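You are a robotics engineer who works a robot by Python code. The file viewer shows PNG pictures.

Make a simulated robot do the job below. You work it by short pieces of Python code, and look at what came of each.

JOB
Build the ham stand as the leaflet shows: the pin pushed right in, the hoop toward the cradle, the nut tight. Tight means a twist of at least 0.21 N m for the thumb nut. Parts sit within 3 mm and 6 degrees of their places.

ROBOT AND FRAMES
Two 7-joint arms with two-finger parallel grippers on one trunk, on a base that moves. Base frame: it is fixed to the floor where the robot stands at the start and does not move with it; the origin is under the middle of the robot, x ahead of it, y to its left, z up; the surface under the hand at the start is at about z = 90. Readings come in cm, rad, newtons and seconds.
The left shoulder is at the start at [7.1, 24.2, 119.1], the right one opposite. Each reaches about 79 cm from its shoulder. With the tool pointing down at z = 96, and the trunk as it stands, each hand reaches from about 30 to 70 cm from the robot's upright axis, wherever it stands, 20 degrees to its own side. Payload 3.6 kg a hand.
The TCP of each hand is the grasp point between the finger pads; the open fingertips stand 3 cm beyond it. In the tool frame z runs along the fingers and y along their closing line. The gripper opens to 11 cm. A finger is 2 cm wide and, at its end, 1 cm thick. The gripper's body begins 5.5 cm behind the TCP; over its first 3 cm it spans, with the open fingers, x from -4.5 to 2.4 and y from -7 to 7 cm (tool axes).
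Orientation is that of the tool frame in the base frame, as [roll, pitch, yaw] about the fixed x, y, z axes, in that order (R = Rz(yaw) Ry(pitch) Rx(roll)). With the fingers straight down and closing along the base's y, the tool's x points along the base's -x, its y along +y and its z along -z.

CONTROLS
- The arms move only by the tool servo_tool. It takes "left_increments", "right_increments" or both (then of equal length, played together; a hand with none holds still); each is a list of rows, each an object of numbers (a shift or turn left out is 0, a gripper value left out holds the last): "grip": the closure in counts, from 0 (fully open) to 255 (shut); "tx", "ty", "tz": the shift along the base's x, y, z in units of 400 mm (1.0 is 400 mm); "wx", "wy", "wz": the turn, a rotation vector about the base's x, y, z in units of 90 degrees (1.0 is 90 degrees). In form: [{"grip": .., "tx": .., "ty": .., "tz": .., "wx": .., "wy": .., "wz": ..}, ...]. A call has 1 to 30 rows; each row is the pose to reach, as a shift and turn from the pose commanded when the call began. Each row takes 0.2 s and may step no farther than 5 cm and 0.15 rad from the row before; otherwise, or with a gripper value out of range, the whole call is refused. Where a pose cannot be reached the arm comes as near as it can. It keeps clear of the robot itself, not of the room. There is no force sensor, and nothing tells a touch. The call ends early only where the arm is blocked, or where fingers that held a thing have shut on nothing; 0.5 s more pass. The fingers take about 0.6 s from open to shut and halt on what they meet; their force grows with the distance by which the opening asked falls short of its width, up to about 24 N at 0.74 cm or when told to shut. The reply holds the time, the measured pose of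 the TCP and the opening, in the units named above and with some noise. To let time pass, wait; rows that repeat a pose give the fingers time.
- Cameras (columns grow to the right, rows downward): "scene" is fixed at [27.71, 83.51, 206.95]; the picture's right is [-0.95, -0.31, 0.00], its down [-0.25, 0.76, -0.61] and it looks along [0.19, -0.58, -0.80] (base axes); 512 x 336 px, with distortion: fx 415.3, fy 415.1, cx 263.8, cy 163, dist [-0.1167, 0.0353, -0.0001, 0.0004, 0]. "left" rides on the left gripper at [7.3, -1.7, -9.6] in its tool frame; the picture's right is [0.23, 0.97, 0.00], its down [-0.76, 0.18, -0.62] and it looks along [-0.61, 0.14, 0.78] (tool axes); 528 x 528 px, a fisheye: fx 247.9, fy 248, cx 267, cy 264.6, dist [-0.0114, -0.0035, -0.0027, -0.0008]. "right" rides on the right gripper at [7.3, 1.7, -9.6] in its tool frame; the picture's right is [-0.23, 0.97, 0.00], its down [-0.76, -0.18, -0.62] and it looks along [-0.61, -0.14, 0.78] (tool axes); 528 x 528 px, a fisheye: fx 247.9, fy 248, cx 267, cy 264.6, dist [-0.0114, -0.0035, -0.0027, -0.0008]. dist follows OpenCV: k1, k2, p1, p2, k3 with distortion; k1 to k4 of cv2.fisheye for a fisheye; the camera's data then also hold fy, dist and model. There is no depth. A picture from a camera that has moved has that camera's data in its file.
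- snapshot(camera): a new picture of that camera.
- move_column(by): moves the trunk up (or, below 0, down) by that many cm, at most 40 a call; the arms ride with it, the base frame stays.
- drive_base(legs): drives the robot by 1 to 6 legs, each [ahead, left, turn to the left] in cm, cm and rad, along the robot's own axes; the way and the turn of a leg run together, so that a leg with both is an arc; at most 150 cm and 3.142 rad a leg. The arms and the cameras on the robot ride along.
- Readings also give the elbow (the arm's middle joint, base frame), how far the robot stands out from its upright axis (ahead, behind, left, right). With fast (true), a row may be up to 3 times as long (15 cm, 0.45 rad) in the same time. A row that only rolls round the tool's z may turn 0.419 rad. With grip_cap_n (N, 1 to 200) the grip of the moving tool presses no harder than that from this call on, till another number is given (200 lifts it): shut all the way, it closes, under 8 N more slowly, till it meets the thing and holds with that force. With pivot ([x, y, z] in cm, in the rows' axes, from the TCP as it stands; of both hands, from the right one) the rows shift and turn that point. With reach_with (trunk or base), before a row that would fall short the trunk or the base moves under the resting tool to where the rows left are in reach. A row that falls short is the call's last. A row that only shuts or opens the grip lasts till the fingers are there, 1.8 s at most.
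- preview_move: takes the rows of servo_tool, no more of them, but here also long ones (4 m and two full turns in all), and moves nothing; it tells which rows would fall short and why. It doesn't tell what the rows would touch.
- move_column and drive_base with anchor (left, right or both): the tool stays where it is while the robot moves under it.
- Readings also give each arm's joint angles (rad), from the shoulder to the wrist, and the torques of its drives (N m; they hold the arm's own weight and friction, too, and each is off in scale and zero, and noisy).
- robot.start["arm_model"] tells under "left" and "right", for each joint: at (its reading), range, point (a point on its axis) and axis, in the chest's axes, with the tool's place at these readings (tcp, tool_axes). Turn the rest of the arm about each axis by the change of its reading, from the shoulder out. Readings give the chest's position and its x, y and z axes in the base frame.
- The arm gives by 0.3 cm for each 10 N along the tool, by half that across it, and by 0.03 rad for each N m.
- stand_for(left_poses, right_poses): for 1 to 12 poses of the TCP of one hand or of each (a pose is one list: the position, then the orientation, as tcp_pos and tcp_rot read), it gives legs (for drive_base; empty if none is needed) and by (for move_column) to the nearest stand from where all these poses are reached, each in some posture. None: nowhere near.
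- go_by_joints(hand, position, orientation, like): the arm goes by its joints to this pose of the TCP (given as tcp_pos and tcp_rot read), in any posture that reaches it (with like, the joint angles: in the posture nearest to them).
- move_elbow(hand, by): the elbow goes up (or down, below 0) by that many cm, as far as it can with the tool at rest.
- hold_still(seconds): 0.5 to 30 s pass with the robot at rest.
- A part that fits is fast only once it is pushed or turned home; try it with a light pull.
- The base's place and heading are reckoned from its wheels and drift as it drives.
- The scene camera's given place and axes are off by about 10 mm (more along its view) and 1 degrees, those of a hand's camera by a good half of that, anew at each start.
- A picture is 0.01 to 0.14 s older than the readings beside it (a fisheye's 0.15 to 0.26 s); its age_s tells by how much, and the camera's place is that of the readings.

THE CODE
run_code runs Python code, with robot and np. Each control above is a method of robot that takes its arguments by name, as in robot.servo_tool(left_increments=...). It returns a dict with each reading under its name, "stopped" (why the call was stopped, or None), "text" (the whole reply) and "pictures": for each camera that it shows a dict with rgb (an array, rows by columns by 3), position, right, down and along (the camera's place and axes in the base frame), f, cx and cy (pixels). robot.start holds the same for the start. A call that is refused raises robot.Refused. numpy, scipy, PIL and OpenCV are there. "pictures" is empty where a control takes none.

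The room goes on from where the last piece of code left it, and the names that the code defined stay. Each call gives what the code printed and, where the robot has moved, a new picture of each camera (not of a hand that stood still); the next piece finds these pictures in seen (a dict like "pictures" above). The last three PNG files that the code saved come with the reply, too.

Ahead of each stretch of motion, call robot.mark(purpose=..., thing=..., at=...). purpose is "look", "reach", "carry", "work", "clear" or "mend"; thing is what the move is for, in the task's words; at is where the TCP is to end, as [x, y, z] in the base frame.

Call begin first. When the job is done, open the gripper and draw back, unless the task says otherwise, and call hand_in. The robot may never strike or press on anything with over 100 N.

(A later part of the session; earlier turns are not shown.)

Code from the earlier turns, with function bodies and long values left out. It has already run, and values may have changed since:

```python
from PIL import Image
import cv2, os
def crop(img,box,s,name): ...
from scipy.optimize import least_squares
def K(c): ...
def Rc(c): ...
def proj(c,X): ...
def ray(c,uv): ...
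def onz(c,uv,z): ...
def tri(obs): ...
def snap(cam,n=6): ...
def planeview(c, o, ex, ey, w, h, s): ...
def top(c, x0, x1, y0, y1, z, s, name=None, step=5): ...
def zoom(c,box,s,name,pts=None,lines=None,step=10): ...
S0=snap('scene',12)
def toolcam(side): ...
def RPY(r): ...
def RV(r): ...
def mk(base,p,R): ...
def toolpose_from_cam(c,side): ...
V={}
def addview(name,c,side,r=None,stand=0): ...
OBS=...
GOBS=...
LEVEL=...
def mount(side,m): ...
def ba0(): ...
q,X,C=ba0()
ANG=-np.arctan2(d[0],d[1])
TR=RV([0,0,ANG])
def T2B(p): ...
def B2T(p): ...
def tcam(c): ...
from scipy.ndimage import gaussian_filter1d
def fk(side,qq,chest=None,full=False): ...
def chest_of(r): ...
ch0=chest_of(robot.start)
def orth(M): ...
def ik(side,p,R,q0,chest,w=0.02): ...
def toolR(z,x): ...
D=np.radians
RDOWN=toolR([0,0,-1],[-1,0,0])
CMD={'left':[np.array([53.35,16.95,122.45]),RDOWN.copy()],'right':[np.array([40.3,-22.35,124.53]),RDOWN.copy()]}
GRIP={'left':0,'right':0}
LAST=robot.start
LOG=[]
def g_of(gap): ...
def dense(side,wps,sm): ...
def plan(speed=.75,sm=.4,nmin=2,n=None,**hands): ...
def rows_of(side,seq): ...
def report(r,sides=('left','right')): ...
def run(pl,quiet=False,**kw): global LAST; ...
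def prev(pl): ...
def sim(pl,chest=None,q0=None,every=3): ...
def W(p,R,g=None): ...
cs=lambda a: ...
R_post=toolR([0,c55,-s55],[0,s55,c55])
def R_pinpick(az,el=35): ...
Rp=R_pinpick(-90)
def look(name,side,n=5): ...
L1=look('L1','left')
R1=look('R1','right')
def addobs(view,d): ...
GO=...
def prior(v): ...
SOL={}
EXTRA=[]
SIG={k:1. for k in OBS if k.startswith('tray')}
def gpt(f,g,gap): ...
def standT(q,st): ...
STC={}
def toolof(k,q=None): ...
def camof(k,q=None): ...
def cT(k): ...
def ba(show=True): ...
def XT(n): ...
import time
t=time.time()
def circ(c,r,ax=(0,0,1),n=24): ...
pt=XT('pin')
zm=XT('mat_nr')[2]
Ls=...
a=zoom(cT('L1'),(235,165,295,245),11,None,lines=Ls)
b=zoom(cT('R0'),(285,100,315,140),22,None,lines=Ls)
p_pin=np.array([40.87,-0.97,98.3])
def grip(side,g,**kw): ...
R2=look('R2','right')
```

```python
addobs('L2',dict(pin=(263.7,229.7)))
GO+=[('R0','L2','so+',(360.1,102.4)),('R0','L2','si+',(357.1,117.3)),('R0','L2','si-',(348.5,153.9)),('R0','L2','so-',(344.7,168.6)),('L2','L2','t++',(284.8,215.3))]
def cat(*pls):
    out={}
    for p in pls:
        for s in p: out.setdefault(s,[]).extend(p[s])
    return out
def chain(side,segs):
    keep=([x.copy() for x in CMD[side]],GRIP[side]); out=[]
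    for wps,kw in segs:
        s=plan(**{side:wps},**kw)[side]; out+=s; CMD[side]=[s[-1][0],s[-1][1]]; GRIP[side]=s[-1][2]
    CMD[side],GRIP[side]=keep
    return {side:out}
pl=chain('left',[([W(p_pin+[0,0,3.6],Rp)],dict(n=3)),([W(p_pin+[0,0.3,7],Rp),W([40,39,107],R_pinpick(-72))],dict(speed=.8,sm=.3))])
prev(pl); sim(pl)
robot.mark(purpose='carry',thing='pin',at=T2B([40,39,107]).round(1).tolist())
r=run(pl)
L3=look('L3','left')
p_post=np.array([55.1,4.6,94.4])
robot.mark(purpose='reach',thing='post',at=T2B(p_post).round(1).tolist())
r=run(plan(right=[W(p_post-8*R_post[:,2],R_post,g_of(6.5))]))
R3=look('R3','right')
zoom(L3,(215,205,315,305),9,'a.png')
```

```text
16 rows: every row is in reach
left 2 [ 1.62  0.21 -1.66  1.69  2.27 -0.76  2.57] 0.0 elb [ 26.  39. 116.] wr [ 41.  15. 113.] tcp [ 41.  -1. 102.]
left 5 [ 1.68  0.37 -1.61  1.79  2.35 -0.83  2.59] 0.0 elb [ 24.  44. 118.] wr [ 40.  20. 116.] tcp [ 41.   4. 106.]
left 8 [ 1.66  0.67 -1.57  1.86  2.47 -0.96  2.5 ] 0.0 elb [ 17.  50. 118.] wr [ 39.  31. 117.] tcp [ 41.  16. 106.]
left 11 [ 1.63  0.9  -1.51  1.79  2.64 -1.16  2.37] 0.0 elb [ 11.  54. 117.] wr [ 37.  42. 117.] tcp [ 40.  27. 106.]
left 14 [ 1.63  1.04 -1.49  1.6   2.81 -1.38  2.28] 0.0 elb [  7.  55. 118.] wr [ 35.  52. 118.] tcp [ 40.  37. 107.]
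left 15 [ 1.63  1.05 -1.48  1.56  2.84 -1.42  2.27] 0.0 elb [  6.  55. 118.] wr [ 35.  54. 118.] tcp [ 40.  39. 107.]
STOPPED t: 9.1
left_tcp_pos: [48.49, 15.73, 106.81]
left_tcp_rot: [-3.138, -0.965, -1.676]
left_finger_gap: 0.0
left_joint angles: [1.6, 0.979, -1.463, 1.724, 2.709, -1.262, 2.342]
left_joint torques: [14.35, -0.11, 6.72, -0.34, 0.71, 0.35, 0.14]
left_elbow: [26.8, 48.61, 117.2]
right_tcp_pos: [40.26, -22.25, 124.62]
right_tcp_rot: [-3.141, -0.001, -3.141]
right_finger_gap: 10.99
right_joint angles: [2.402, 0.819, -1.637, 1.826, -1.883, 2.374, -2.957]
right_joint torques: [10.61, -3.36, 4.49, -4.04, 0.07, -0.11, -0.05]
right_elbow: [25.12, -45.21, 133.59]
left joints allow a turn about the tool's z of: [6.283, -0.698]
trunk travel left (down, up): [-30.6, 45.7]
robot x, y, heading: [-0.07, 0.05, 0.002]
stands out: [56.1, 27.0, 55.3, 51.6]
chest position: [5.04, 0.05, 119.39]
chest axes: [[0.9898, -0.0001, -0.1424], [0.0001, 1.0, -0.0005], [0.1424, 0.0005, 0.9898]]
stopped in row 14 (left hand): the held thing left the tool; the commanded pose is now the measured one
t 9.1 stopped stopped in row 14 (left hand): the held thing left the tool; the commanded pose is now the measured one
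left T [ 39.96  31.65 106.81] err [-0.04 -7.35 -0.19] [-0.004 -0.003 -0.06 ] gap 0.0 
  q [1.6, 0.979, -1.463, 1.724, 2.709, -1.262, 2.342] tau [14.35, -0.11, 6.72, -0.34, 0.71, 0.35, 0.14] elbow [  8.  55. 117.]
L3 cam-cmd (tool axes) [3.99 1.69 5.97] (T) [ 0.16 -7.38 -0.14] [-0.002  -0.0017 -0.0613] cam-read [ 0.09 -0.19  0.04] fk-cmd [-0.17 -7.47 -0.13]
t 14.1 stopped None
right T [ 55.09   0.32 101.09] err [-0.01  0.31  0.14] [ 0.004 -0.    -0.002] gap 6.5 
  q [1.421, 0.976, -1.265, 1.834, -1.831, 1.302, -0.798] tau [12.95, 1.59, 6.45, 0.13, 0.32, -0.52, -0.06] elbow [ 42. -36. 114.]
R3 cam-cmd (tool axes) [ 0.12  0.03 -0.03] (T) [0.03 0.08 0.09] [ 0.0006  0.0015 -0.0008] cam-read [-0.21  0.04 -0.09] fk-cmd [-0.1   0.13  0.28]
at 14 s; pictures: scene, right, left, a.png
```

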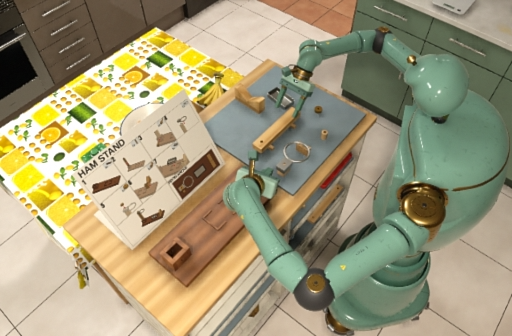

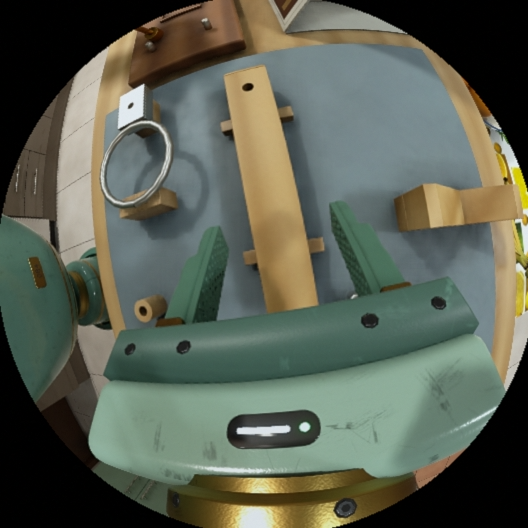

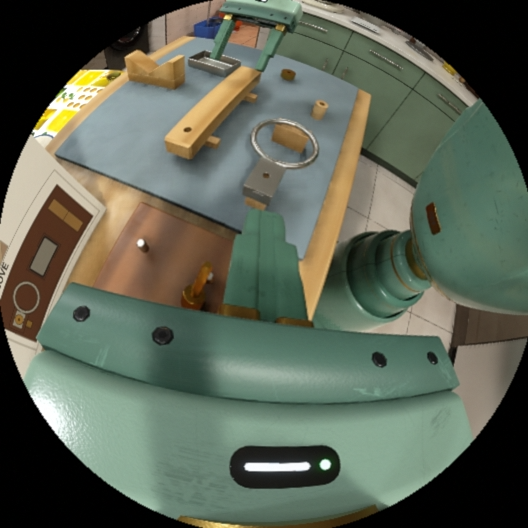

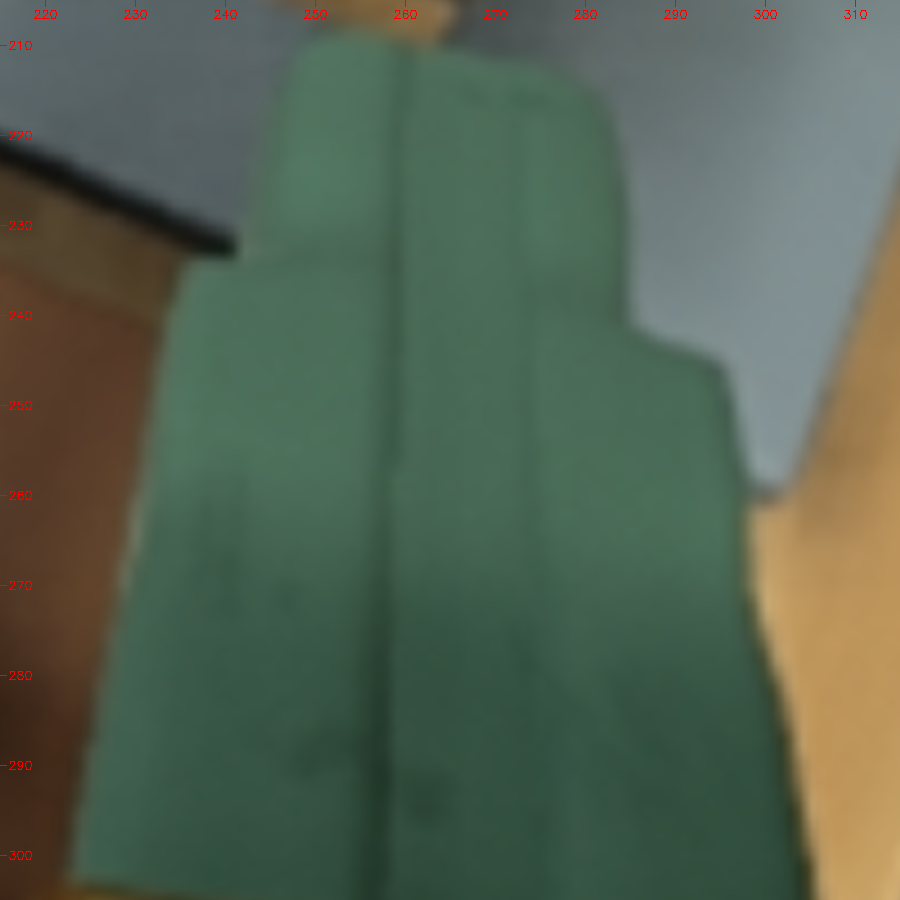

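```python
v=V['L3']; CMD['left']=[(v['p']+v['pr'])/2,v['R'].copy()]; v['cmd']=[x.copy() for x in CMD['left']]
class Stop(Exception): pass
def run(pl,quiet=False,**kw):
    global LAST
    n=len(next(iter(pl.values()))); k=int(np.ceil(n/30)); m=int(np.ceil(n/k))
    for i in range(0,n,m):
        r=robot.servo_tool(**{s+'_increments':rows_of(s,q_[i:i+m]) for s,q_ in pl.items()},**kw); LAST=r
        for s,q_ in pl.items():
            p,R,g=q_[i:i+m][-1]; CMD[s]=[p.copy(),R.copy()]; GRIP[s]=g
        if r['stopped']:
            report(r,list(pl))
            for s in pl: CMD[s]=[np.array(r[s+'_tcp_pos']),RPY(r[s+'_tcp_rot'])]
            raise Stop(r['stopped'])
        LOG.append((r,{s:[x.copy() for x in CMD[s]] for s in CMD}))
    if not quiet: report(r,list(pl))
    return r
L4=look('L4','left');R4=look('R4','right');S4=look('S4','scene')
zoom(L4,(120,190,260,330),7,'a.png')
zoom(R4,(110,0,260,100),8,'b.png')
zoom(S4,(200,130,320,240),8,'c.png')
```

```text
L4 cam-cmd (tool axes) [ 0.   -0.05  0.05] (T) [ 0.06 -0.03 -0.03] [ 0.0003  0.0001 -0.    ] cam-read [ 0.03 -0.13  0.03] fk-cmd [-0.2 -0.2  0.1]
R4 cam-cmd (tool axes) [ 0.12  0.03 -0.03] (T) [0.03 0.08 0.09] [ 0.0006  0.0015 -0.0008] cam-read [-0.21  0.04 -0.09] fk-cmd [-0.1   0.13  0.28]
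at 14 s; pictures: a.png, b.png, c.png
```

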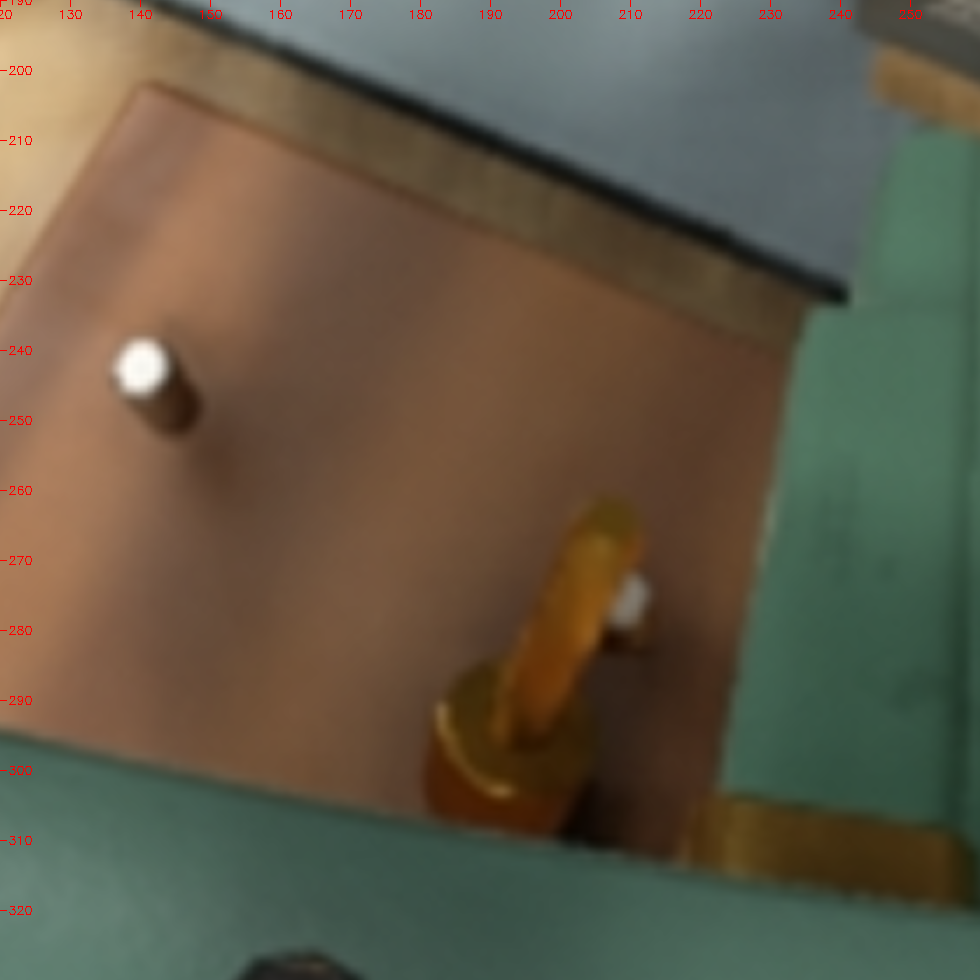

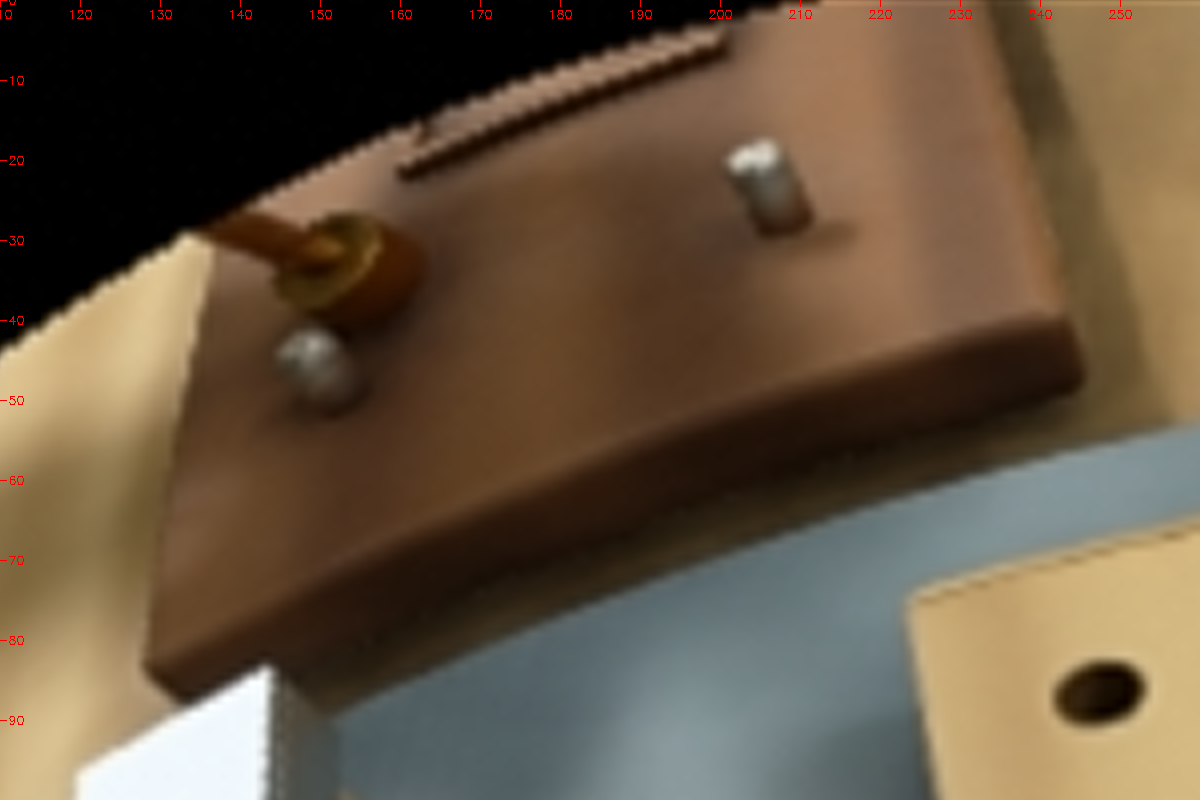

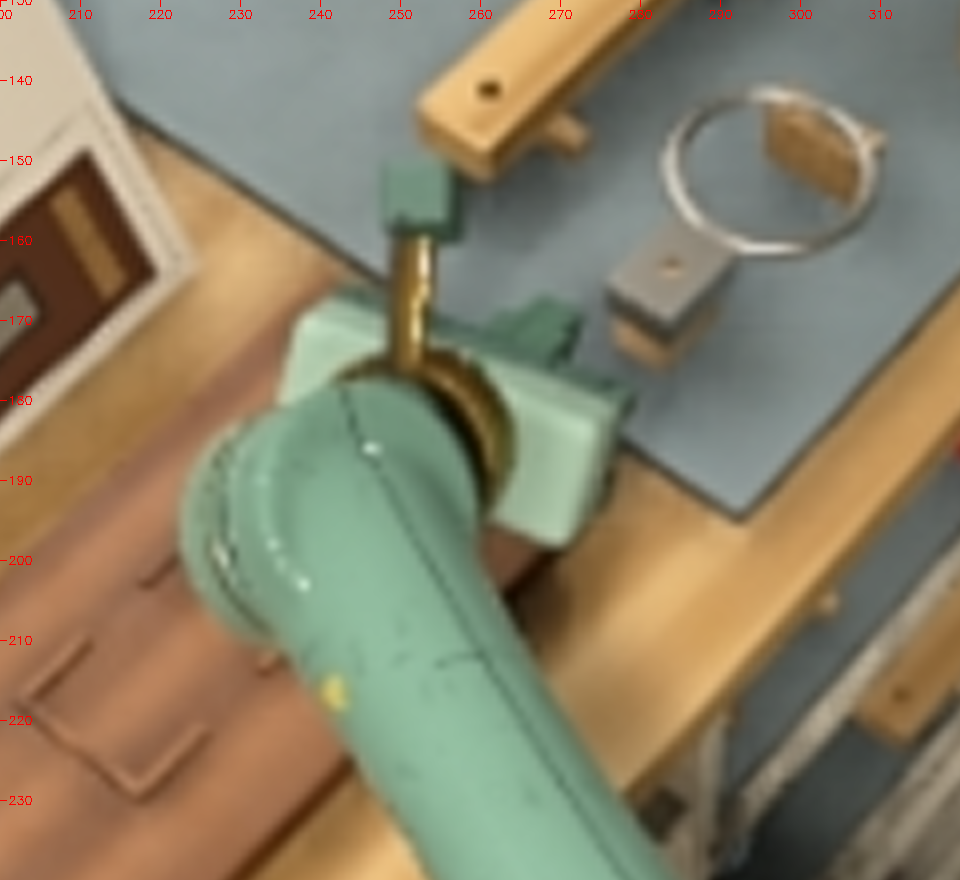

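```python
def pred(k,box,s,name,names=None):
    c=camof(k); ns=[n for n in (names or OBS) if 'X'+n in SOL]
    uv=proj(c,[SOL['X'+n] for n in ns]); x0,y0,x1,y1=box
    print(k,{n:p.round(1).tolist() for n,p in zip(ns,uv) if x0<p[0]<x1 and y0<p[1]<y1})
    zoom(c,box,s,name,pts=[SOL['X'+n] for n in ns])
pred('R4',(95,50,305,230),6,'a.png')
pred('R4',(320,165,528,245),6,'b.png')
pred('L4',(110,40,380,215),5.5,'c.png')
```

```text
R4 {'b_nr': [128.5, 83.3], 'mat_nl': [106.1, 114.5], 'hoop_hole': [131.4, 105.0], 'post_hole': [251.2, 89.1]}
R4 {'crad_nl': [422.5, 185.9], 'crad_nr': [431.2, 229.6], 'crad_bl': [394.3, 199.7], 'crad_fl': [515.0, 183.4], 'crad_br': [399.9, 232.6]}
L4 {'b_fr': [141.7, 202.8], 'mat_nr': [357.8, 88.0], 'tab_nr': [370.1, 94.5], 'hoop_hole': [265.1, 175.4], 'post_tn': [260.7, 71.3], 'post_tf': [240.5, 65.6], 'nut': [287.9, 72.0], 'pin': [328.5, 88.1], 'crad_nl': [172.4, 62.5], 'crad_nr': [183.7, 55.3], 'crad_bl': [173.7, 89.8], 'crad_fl': [124.3, 57.6], 'tray_nl': [225.0, 70.1], 'tray_fl': [186.9, 58.4], 'tray_fr': [204.1, 50.2], 'tray_nr': [240.7, 61.4], 'crad_br': [184.0, 81.8], 'post_bn': [258.8, 81.5], 'post_hole': [186.5, 130.0]}
at 14 s; pictures: a.png, b.png, c.png
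```

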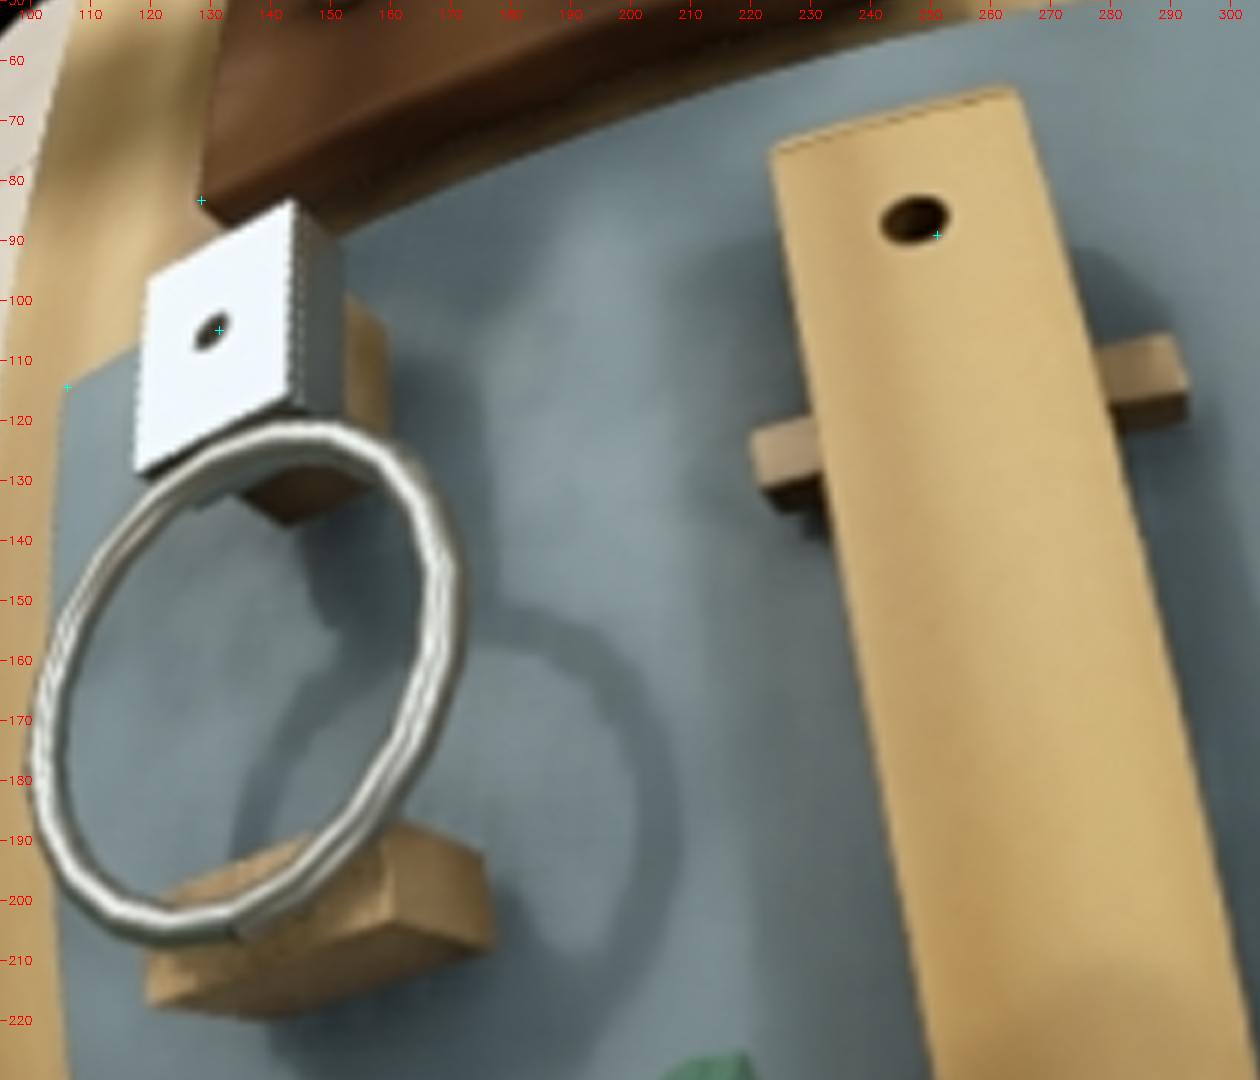

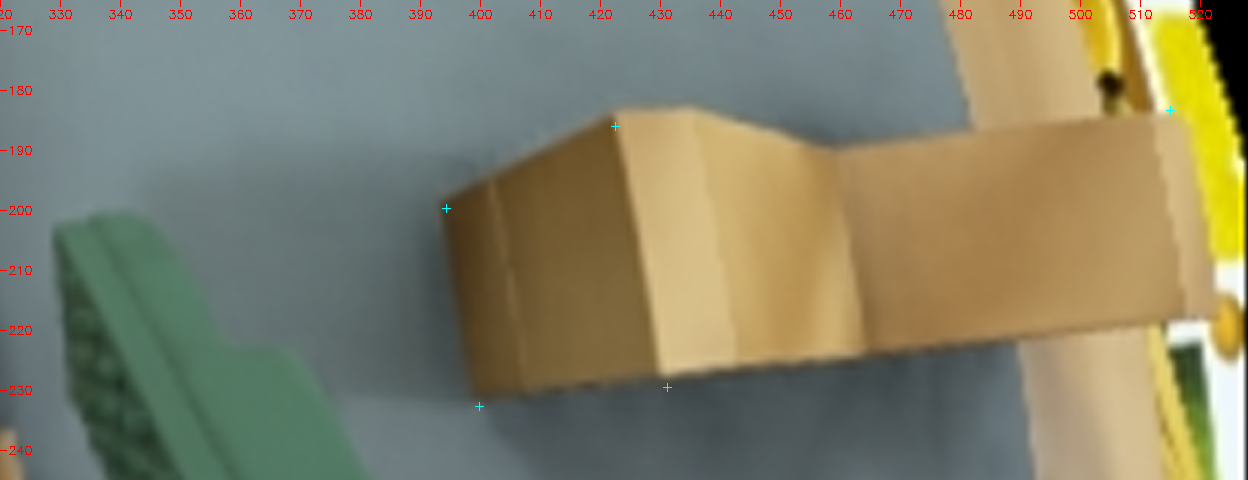

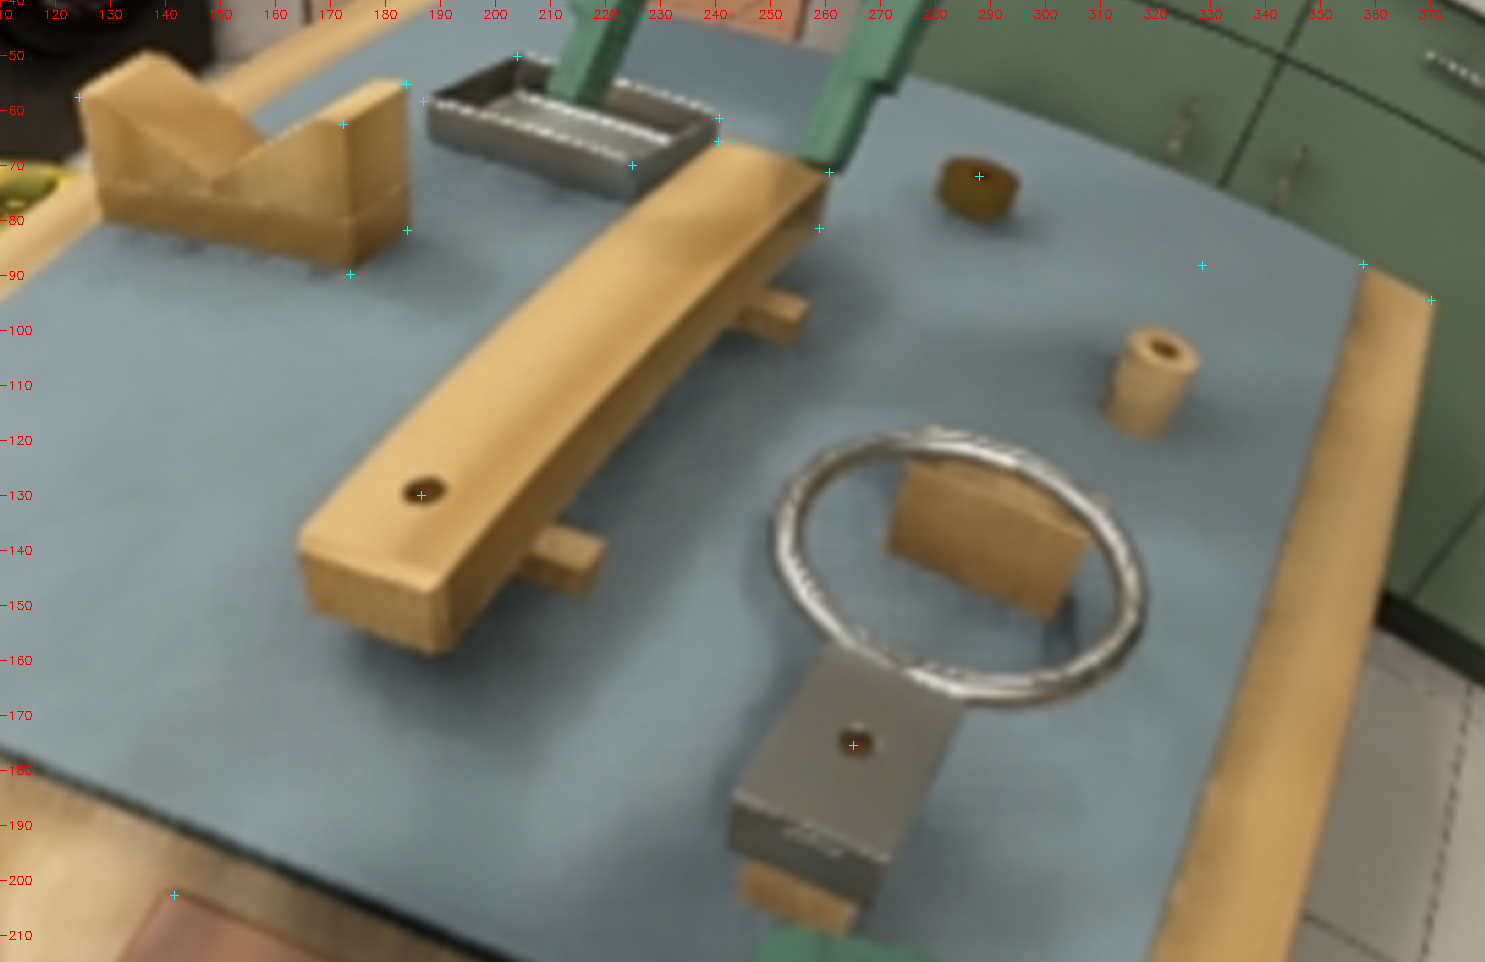

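```python
addobs('R4',dict(b_nr=(128.2,83),mat_nl=(105.6,114.6),hoop_hole=(130.3,105.1),post_hole=(247.5,86.6),crad_nl=(422.3,183.5),crad_nr=(429.8,227.5),crad_bl=(393.6,198),crad_br=(398.8,232),
   peg_n=(148.2,43.6),peg_f=(204,19.7),b_fr=(242.6,38.8),cap_fl=(143.7,83),cap_nl=(119.6,96.7),cap_fr=(143.5,115.5),cap_nr=(117.3,128.8),post_en=(223.5,76),post_ef=(265,66)))
addobs('L4',dict(b_fr=(141,201.5),mat_nr=(358.2,88),tab_nr=(370.7,94.4),hoop_hole=(265.7,175.1),post_hole=(187.1,129.3),nut=(287.9,71.4),crad_nl=(172.6,62.2),crad_nr=(183.8,55),crad_bl=(174.2,89),crad_br=(184.5,81.3),
   peg_f=(140.2,242.3),peg_n=(209,275.7),cap_fl=(243,184.3),cap_nl=(272,196.4),post_tn=(260.8,71.2)))
addobs('S0',dict(hoop_hole=(284,163),mat_nl=(292.3,194.8),cap_fl=(276.1,165.8),cap_nl=(283.5,171)))
addobs('R0',dict(cap_fl=(419.5,173.2),cap_nl=(425,156.8),cap_fr=(399.6,166),cap_nr=(404.5,149)))
LEVEL+=[['hoop_hole','cap_fl','cap_nl','cap_fr','cap_nr']]
GO+=[('R4','R4','t++',(328.7,202.7)),('R4','R4','t+-',(219.3,225.3))]
del OBS['crad_fl']; LEVEL[6].remove('crad_fl')
ba()
for n in OBS:
    if 'X'+n in SOL: print(n,XT(n).round(2),end='; ')
zp=XT('post_hole')[2]
print('\n',onz(cT('R4'),[(223.5,76),(265,66),(250.7,230),(299.8,230)],zp).round(2))
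print(tri([(cT('L4'),(194,293.5)),(cT('R4'),(151.2,32.6))]))
```

```text
L0 rms 0.34 {'tray_nl': [-0.5, 0.9]} [-0.06   0.023  0.046 -0.001  0.002 -0.   ]
L1 rms 0.23 {'tray_nl': [0.8, 0.5]} [-0.003 -0.061 -0.022  0.    -0.    -0.001]
L2 rms 0.15 {} [ 0.     0.004 -0.032  0.001  0.    -0.001]
L4 rms 0.22 {} [-0.008 -0.019 -0.023  0.     0.     0.001]
R0 rms 0.37 {'fr_nr': [-0.1, 1.1], 'fr_fl': [-0.9, 0.4], 'so_nr': [0.1, 1.4]} [ 0.043  0.141  0.048 -0.    -0.001 -0.001]
R4 rms 0.28 {'b_fr': [-0.9, 0.2]} [ 0.021 -0.05  -0.009  0.001  0.001 -0.001]
S0 rms 0.34 {'b_fr': [-0.9, -1.0], 'so_nr_b': [-0.4, 0.8]} [0.]
L2 L2 t++ [ 0.8 -0.3]
left [-0.6722  0.354   0.4459 -0.0051  0.0063  0.0011]
right [ 0.0403 -0.6221 -0.3874 -0.0047 -0.0009  0.001 ]
scene [ 0.6557 -1.8906 -1.2319  0.0124  0.0163  0.004 ]
g [ 0.9506  2.9231  2.262   2.5144  4.578  -6.4072  0.048 ]
peg_n [43.62 30.82 94.06]; peg_f [51.65 30.78 94.07]; b_nr [39.79 26.12 92.19]; b_nl [39.82 67.62 92.19]; b_fl [55.56 67.78 92.19]; b_fr [55.4  25.98 92.18]; fr_nr [44.54 38.47 92.91]; fr_fr [50.71 38.48 92.91]; fr_nl [44.63 49.14 92.91]; fr_fl [50.71 49.05 92.91]; mat_nl [34.97 23.83 91.03]; mat_nr [ 34.91 -22.9   91.04]; tab_nr [ 31.23 -25.44  89.95]; hoop_hole [42.89 18.37 95.47]; post_tn [53.02 -4.92 94.73]; post_tf [56.99 -4.91 94.74]; nut [ 49.68 -11.92  92.8 ]; pin [40.87 -2.66 97.67]; sock [47.78 63.42 97.21]; so_nr [45.03 60.02 97.21]; so_nl [45.13 66.67 97.21]; so_nr_b [45.16 60.15 92.2 ]; si_nr [46.44 61.38 97.21]; si_nl [46.52 65.42 97.21]; crad_nl [66.05  3.25 97.17]; crad_nr [65.91  0.06 97.16]; crad_bl [66.08  3.25 91.04]; tray_nl [59.73 -4.31 93.1 ]; tray_fl [69.44 -5.96 93.09]; tray_fr [ 68.63 -11.2   93.09]; tray_nr [59.04 -9.56 93.09]; crad_br [65.92  0.06 91.04]; post_bn [52.9  -4.72 92.41]; mat_fr [ 78.25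 -22.88  91.03]; post_hole [54.95 15.39 94.75]; cap_fl [44.55 20.73 95.47]; cap_nl [41.21 20.7  95.47]; cap_fr [44.58 15.98 95.46]; cap_nr [41.21 16.   95.47]; 
 [[52.96 17.69 94.75]
 [56.96 17.62 94.75]
 [52.86  2.33 94.75]
 [56.53  1.59 94.75]]
(array([44.11393219, 33.05463549, 94.31796736]), [array([-0., -0.]), array([-0.,  0.])])
at 14 s; pictures: none, as the robot has not moved
```

```python
p_post=np.array([54.95,4.6,94.3])
robot.mark(purpose='reach',thing='post',at=T2B(p_post).round(1).tolist())
r=run(plan(right=[W(p_post,R_post,g_of(5.4))],speed=.4),quiet=True)
r=grip('right',255)
R5=look('R5','right');L5=look('L5','left')
zoom(R5,(190,50,350,330),4,'a.png')
zoom(L5,(150,20,320,170),6,'b.png')
```

```text
t 17.0 stopped None
right T [54.79  4.76 94.47] err [-0.16  0.16  0.17] [-0.001  0.005  0.002] gap 3.98 
  q [1.316, 0.836, -1.314, 1.747, -1.925, 1.175, -0.728] tau [12.97, 2.19, 5.42, 0.1, 0.03, -0.1, 0.05] elbow [ 43. -32. 111.]
R5 cam-cmd (tool axes) [-0.05 -0.16 -0.43] (T) [-0.15 -0.29  0.33] [-0.0007  0.0044  0.0001] cam-read [-0.28  0.   -0.38] fk-cmd [-0.31 -0.06  0.39]
L5 cam-cmd (tool axes) [-0.01 -0.04  0.03] (T) [ 0.05 -0.01 -0.02] [0.0001 0.     0.0001] cam-read [ 0.03 -0.13  0.02] fk-cmd [-0.22 -0.19  0.11]
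at 17 s; pictures: scene, right, a.png, b.png
```

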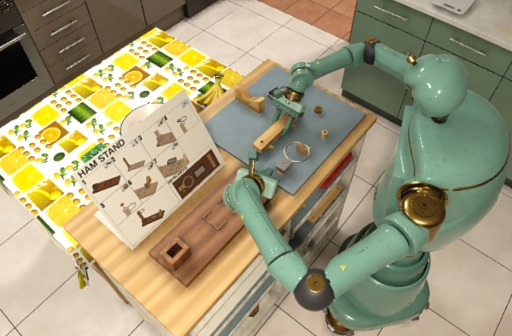

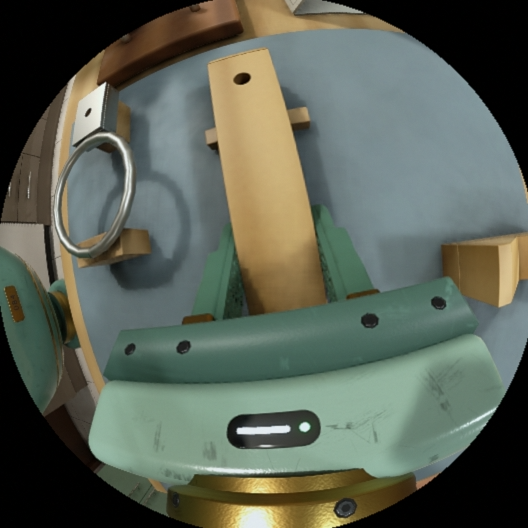

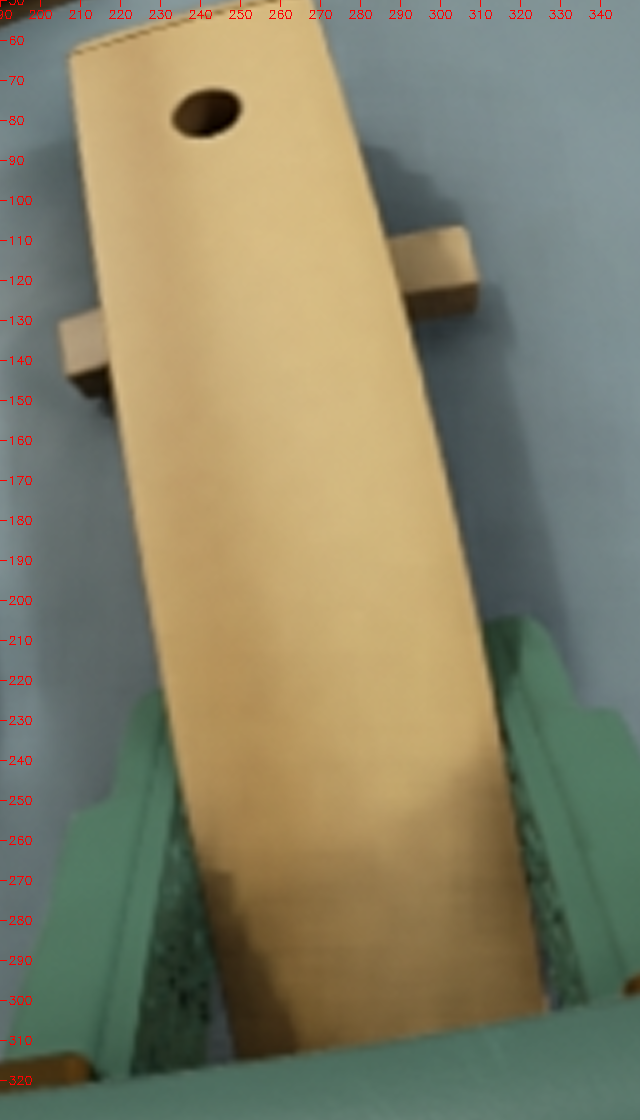

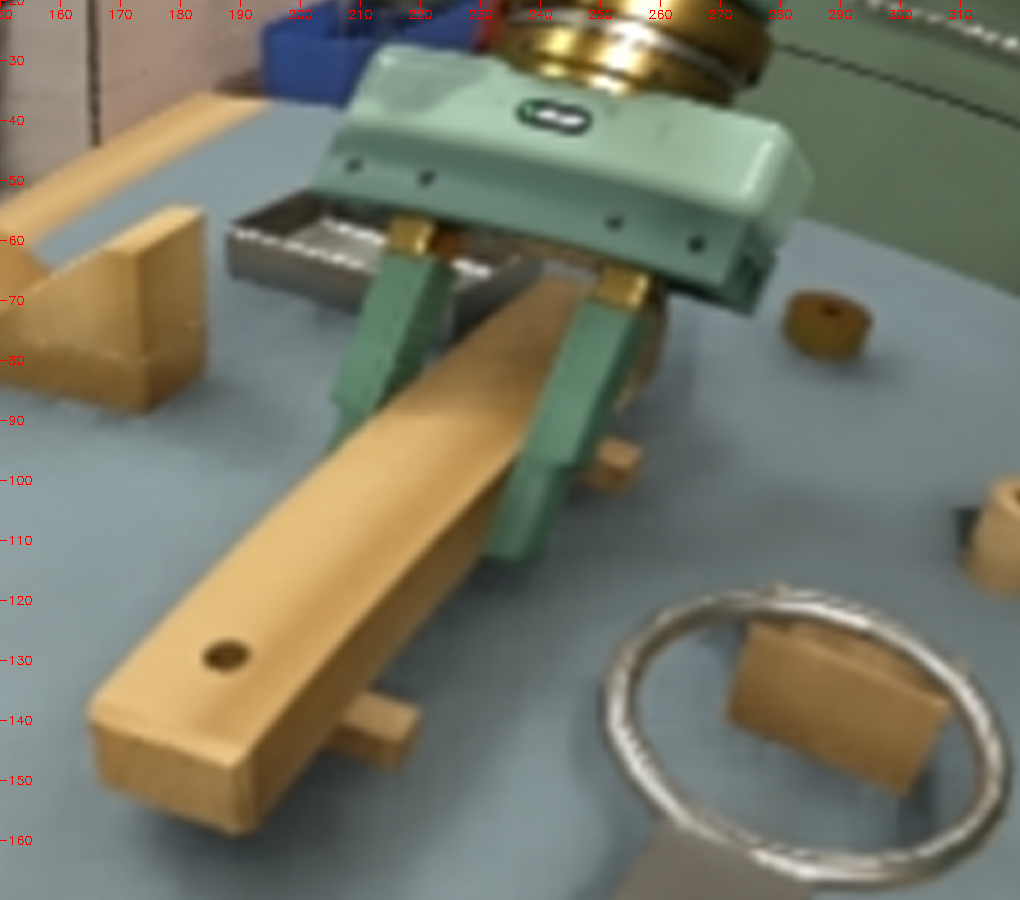

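```python
pred('R5',(60,0,300,160),6,'a.png')
pred('R5',(430,220,528,320),7,'b.png')
```

```text
R5 {'peg_n': [120.4, 32.6], 'b_nr': [96.2, 82.8], 'b_fr': [237.1, 19.4], 'fr_nr': [140.4, 6.7], 'mat_nl': [71.5, 122.4], 'hoop_hole': [87.1, 111.8], 'post_hole': [243.2, 77.9], 'cap_fl': [105.2, 80.9], 'cap_nl': [77.6, 101.0], 'cap_fr': [99.5, 125.8], 'cap_nr': [70.9, 145.5]}
R5 {'crad_nl': [497.3, 244.9], 'crad_nr': [497.8, 307.1], 'crad_bl': [440.9, 244.0], 'crad_br': [443.6, 288.6]}
at 17 s; pictures: a.png, b.png
```

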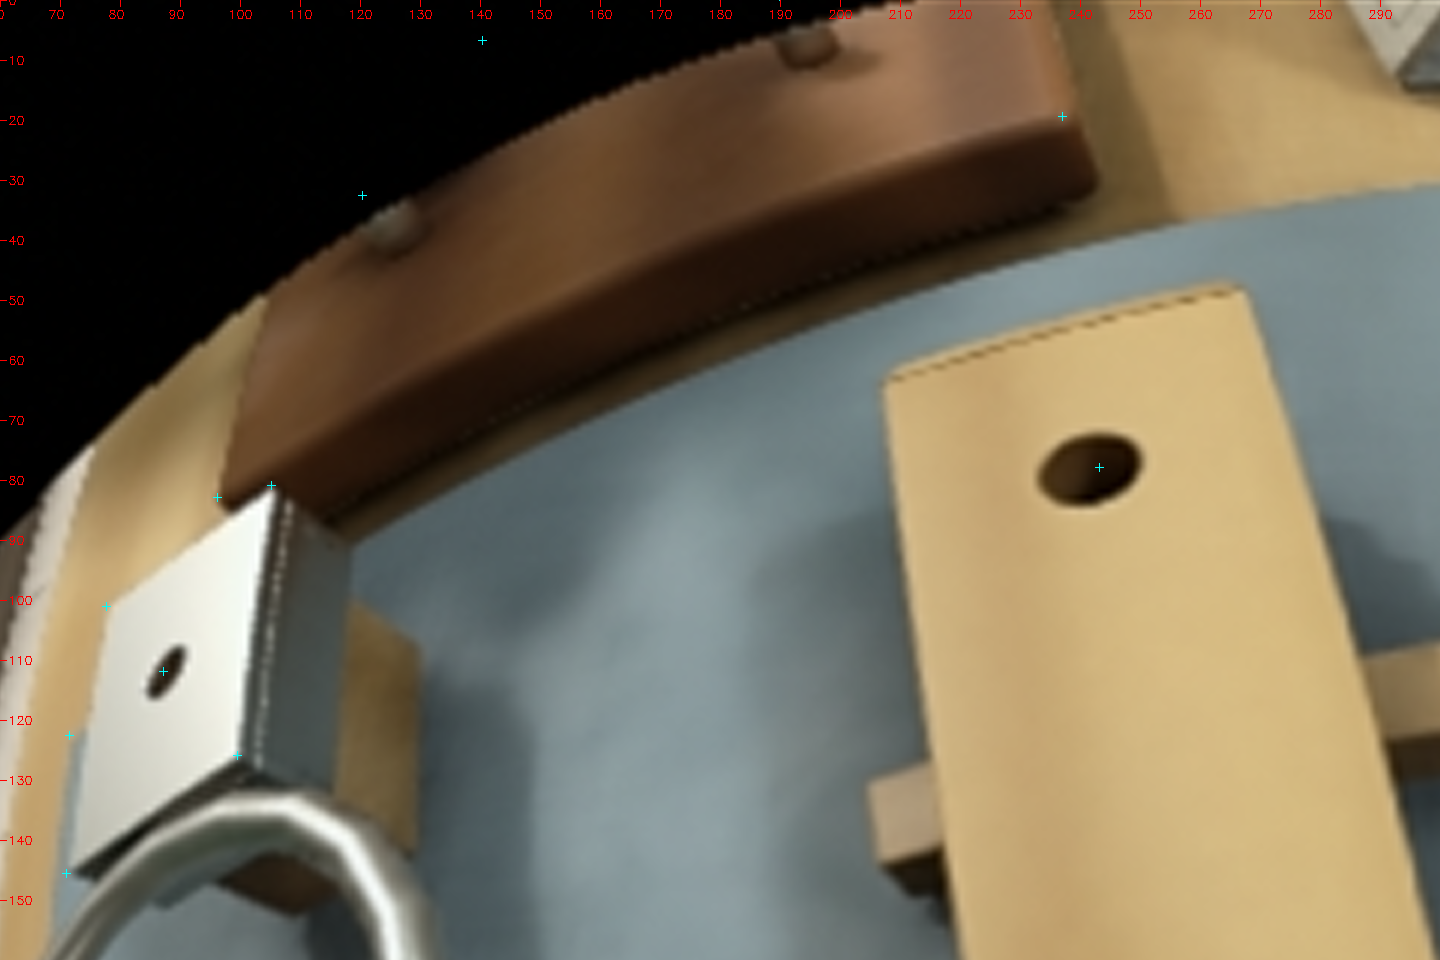

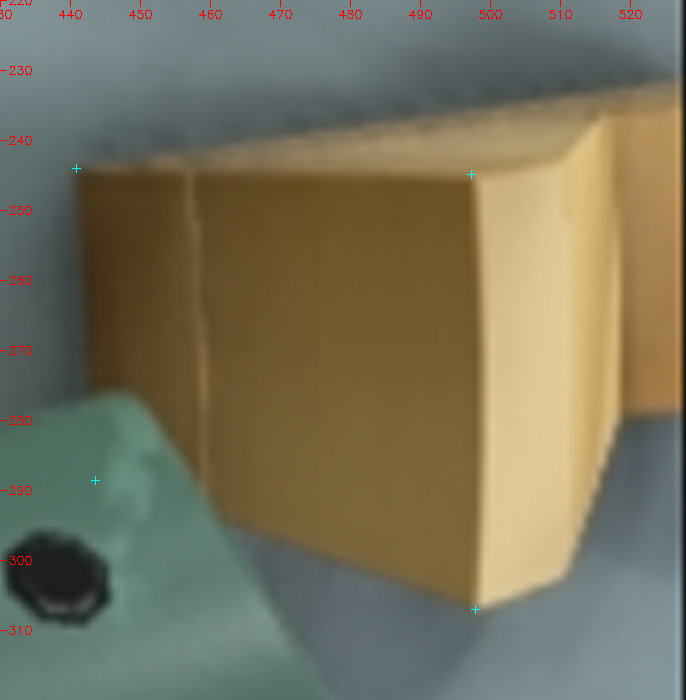

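```python
from scipy.ndimage import map_coordinates
def edges(c,curve,hw=3.5,minc=12,pol=0):
    # curve: Nx3 points; returns measured uv, normals, index
    uv=proj(c,curve); t=np.gradient(uv,axis=0); t/=np.linalg.norm(t,axis=1)[:,None]; n=np.c_[-t[:,1],t[:,0]]
    im=c['rgb'].astype(float); s=np.arange(-hw-1,hw+1.01,.1); out=[]
    for i in range(len(uv)):
        pr=0
        for o in(-1,0,1):
            P=uv[i]+s[:,None]*n[i]+o*t[i]
            pr=pr+cv2.remap(im.astype(np.float32),P[None,:,0].astype(np.float32),P[None,:,1].astype(np.float32),cv2.INTER_CUBIC)[0]/3
        d=gaussian_filter1d(pr,5,axis=0,order=1,mode='nearest')*10; g=np.linalg.norm(d,axis=1)
        if pol: g=g*(np.sign(d.sum(1))==pol)
        j=10+np.argmax(g[10:-10])
        if g[j]>minc and 10<j<len(s)-11: out.append((i,uv[i]+s[j]*n[i],n[i]))
    return out
def fit(model,x0,sig,cams,hw=3.5,it=3,minc=10,extra=None,show=True):
    # model(x)-> list of (cam index, curve)
    x0=np.array(x0,float); x=x0.copy()
    for k in range(it):
        E=[edges(cams[m[0]],m[1],hw if k==0 else min(hw,1.8),minc,m[2] if len(m)>2 else 0) for m in model(x)]
        def res(x,sep=False):
            r=[]
            for m,e in zip(model(x),E):
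                if not e: r.append(np.zeros(0)); continue
                uv=proj(cams[m[0]],m[1][[a[0] for a in e]]); r.append(((uv-np.array([a[1] for a in e]))*np.array([a[2] for a in e])).sum(1))
            if sep: return r
            return np.r_[np.concatenate(r)/.4,(x-x0)/np.array(sig),extra(x) if extra else []]
        o=least_squares(res,x,loss='soft_l1',f_scale=1.5); x=o.x
    if show: print('fit',x.round(3),'sd',np.sqrt(np.diag(np.linalg.inv(o.jac.T@o.jac))).round(3),[(len(a),round(float(a.mean()),2),round(float(a.std()),2)) if len(a) else 0 for a in res(x,True)])
    return x
def seg(a,b,n=12,m=.1): return np.asarray(a,float)+np.linspace(m,1-m,n)[:,None]*(np.asarray(b,float)-a)
def incam(k): return mk(V[k]['c'],*mount(V[k]['side'],SOL[V[k]['side']]))
# post frame: origin at foot centre, X = hole axis (away from camera), Y = width, Z = up the post
pT,RT=toolof('R5'); pT=B2T(pT);RT=TR.T@RT
Rpo=np.array([[0,0,-1],[1,0,0],[0,-1,0]],float).T; print(np.linalg.det(Rpo))
PO=[RT.T@(np.array([54.95,17.89,93.5])-pT),RT.T@Rpo]
def postpose(x): return PO[0]+PO[1]@x[:3],PO[1]@RV(x[3:6])
def fitpost(k):
    c=incam(k)
    def m(x):
        p,R=postpose(x); f=lambda A:p+A@R.T
        return [(0,f(seg([-1.25,-2,.5],[-1.25,-2,12],20))),(0,f(seg([-1.25,2,.5],[-1.25,2,12],20))),(0,f(circ([-1.25,0,2.5],x[6],(1,0,0))))]
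    x=fit(m,[0,0,0,0,0,0,.5],[.15,.3,.3,.03,.01,.005,.1],[c]); return postpose(x)
PO5=fitpost('R5'); print(PO5)
def chest_at(v,w,hd):
    Q=RV([0,0,D(hd)+ANG]); return T2B([v,w,0])+Q@ch0[0],Q@ch0[1]
def Raz(az,el,top=True):
    h=np.array([*cs(az),0]); c,s=cs(el); z=h*c-[0,0,s]; x=h*s+[0,0,c]; return toolR(z,x if top else -x)
def simseq(side,q0,chest,wps):
    keep=CMD[side]; CMD[side]=list(fk(side,q0,chest)); qq=np.array(q0)
    for nm,w in wps:
        seq=plan(**{side:[w]})[side]; em=0; dq=0
        for p,R,g in seq:
            q2,e=ik(side,p,R,qq,chest); dq=max(dq,abs(q2-qq).max()); qq=q2; em=max(em,e)
        CMD[side]=[p,R]; _,_,P,A=fk(side,qq,chest,True); print(side,nm,qq.round(2),'err',round(em,3),'dq',round(dq,2),'elb',B2T(P[3]).round(0),'wr',B2T(P[5]).round(0))
    CMD[side]=keep; return qq
chB=chest_at(-.5,40,25)
qr=simseq('right',LAST['right_joint angles'],ch0,[('lift',W(p_post+[0,0,10],R_post)),('up',W([48,15,116],Raz(-4.6,35,False)))])
qr=simseq('right',qr,chB,[('ins',W([46.8,63.4,105.5],Raz(0,35,False))),('back',W([41,63.4,109.5],Raz(0,35,False))),('ho',W([40,42,110],Raz(90,10))),('pin',W([38,63.4,95.4],Raz(0,20))),('hoop',W([43,18,98],Raz(0,90,False)))])
ql=simseq('left',LAST['left_joint angles'],chB,[('view',W([40,78,106],Raz(-72,35))),('shaft',W([44,33,99],Raz(-90,90))),('ho',W([40,48,110],Raz(-90,10))),('steady',W([52,70,96],Raz(-90,45)))])
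```

```text
1.0
fit [ 0.003 -0.082 -0.015  0.002 -0.002  0.001  0.514] sd [0.044 0.01  0.025 0.001 0.006 0.005 0.006] [(20, 0.03, 0.17), (20, 0.02, 0.12), (25, -0.0, 0.1)]
(array([10.3864547 ,  0.02722257,  8.44315737]), array([[-0.57497036,  0.00116495, -0.81817341],
       [ 0.00528998,  0.99998338, -0.00229371],
       [ 0.81815714, -0.00564693, -0.57496697]]))
right lift [ 1.51  0.84 -1.27  1.78 -1.87  1.37 -0.72] err 0.0 dq 0.05 elb [ 44. -33. 115.] wr [ 55.  -6. 120.]
right up [ 2.41  0.03 -1.99  1.83 -2.4   1.9  -1.6 ] err 0.0 dq 0.06 elb [ 37. -10. 138.] wr [ 32.  16. 127.]
right ins [ 2.17 -0.15 -2.11  1.65 -2.52  1.84 -1.47] err 0.0 dq 0.07 elb [ 38.  39. 131.] wr [ 31.  63. 116.]
right back [ 2.29 -0.21 -2.    1.73 -2.44  1.96 -1.47] err 0.0 dq 0.04 elb [ 36.  40. 134.] wr [ 25.  63. 120.]
right ho [ 0.74  1.46 -0.82  2.49 -1.05  0.2  -0.87] err 0.002 dq 0.25 elb [ 33.  -5. 116.] wr [ 40.  23. 113.]
right pin [ 0.32 -0.39 -0.96  1.61 -0.64 -1.93 -1.43] err 0.588 dq 2.0 elb [16. 37. 92.] wr [ 20.  63. 102.]
right hoop [ 1.2  -0.39  1.18  2.36 -0.06 -2.85 -0.1 ] err 0.31 dq 0.6 elb [ 36.  41. 105.] wr [ 44.  16. 117.]
left view [ 1.59  0.88 -1.46  1.47  2.8  -1.43  2.27] err 0.0 dq 0.13 elb [  6.  94. 117.] wr [ 35.  93. 117.]
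left shaft [ 1.87 -0.39 -1.79  1.18  2.27 -1.42  2.99] err 0.25 dq 0.17 elb [ 27.  63. 123.] wr [ 42.  39. 118.]
left ho [ 1.27  0.34 -1.18  1.66  2.6  -1.08  2.33] err 0.197 dq 0.11 elb [ 18.  84. 107.] wr [ 40.  67. 113.]
left steady [ 1.51  0.05 -1.33  0.35  2.69 -1.94  2.02] err 0.001 dq 0.22 elb [ 24.  77. 113.] wr [ 52.  83. 109.]
at 17 s; pictures: none, as the robot has not moved
```

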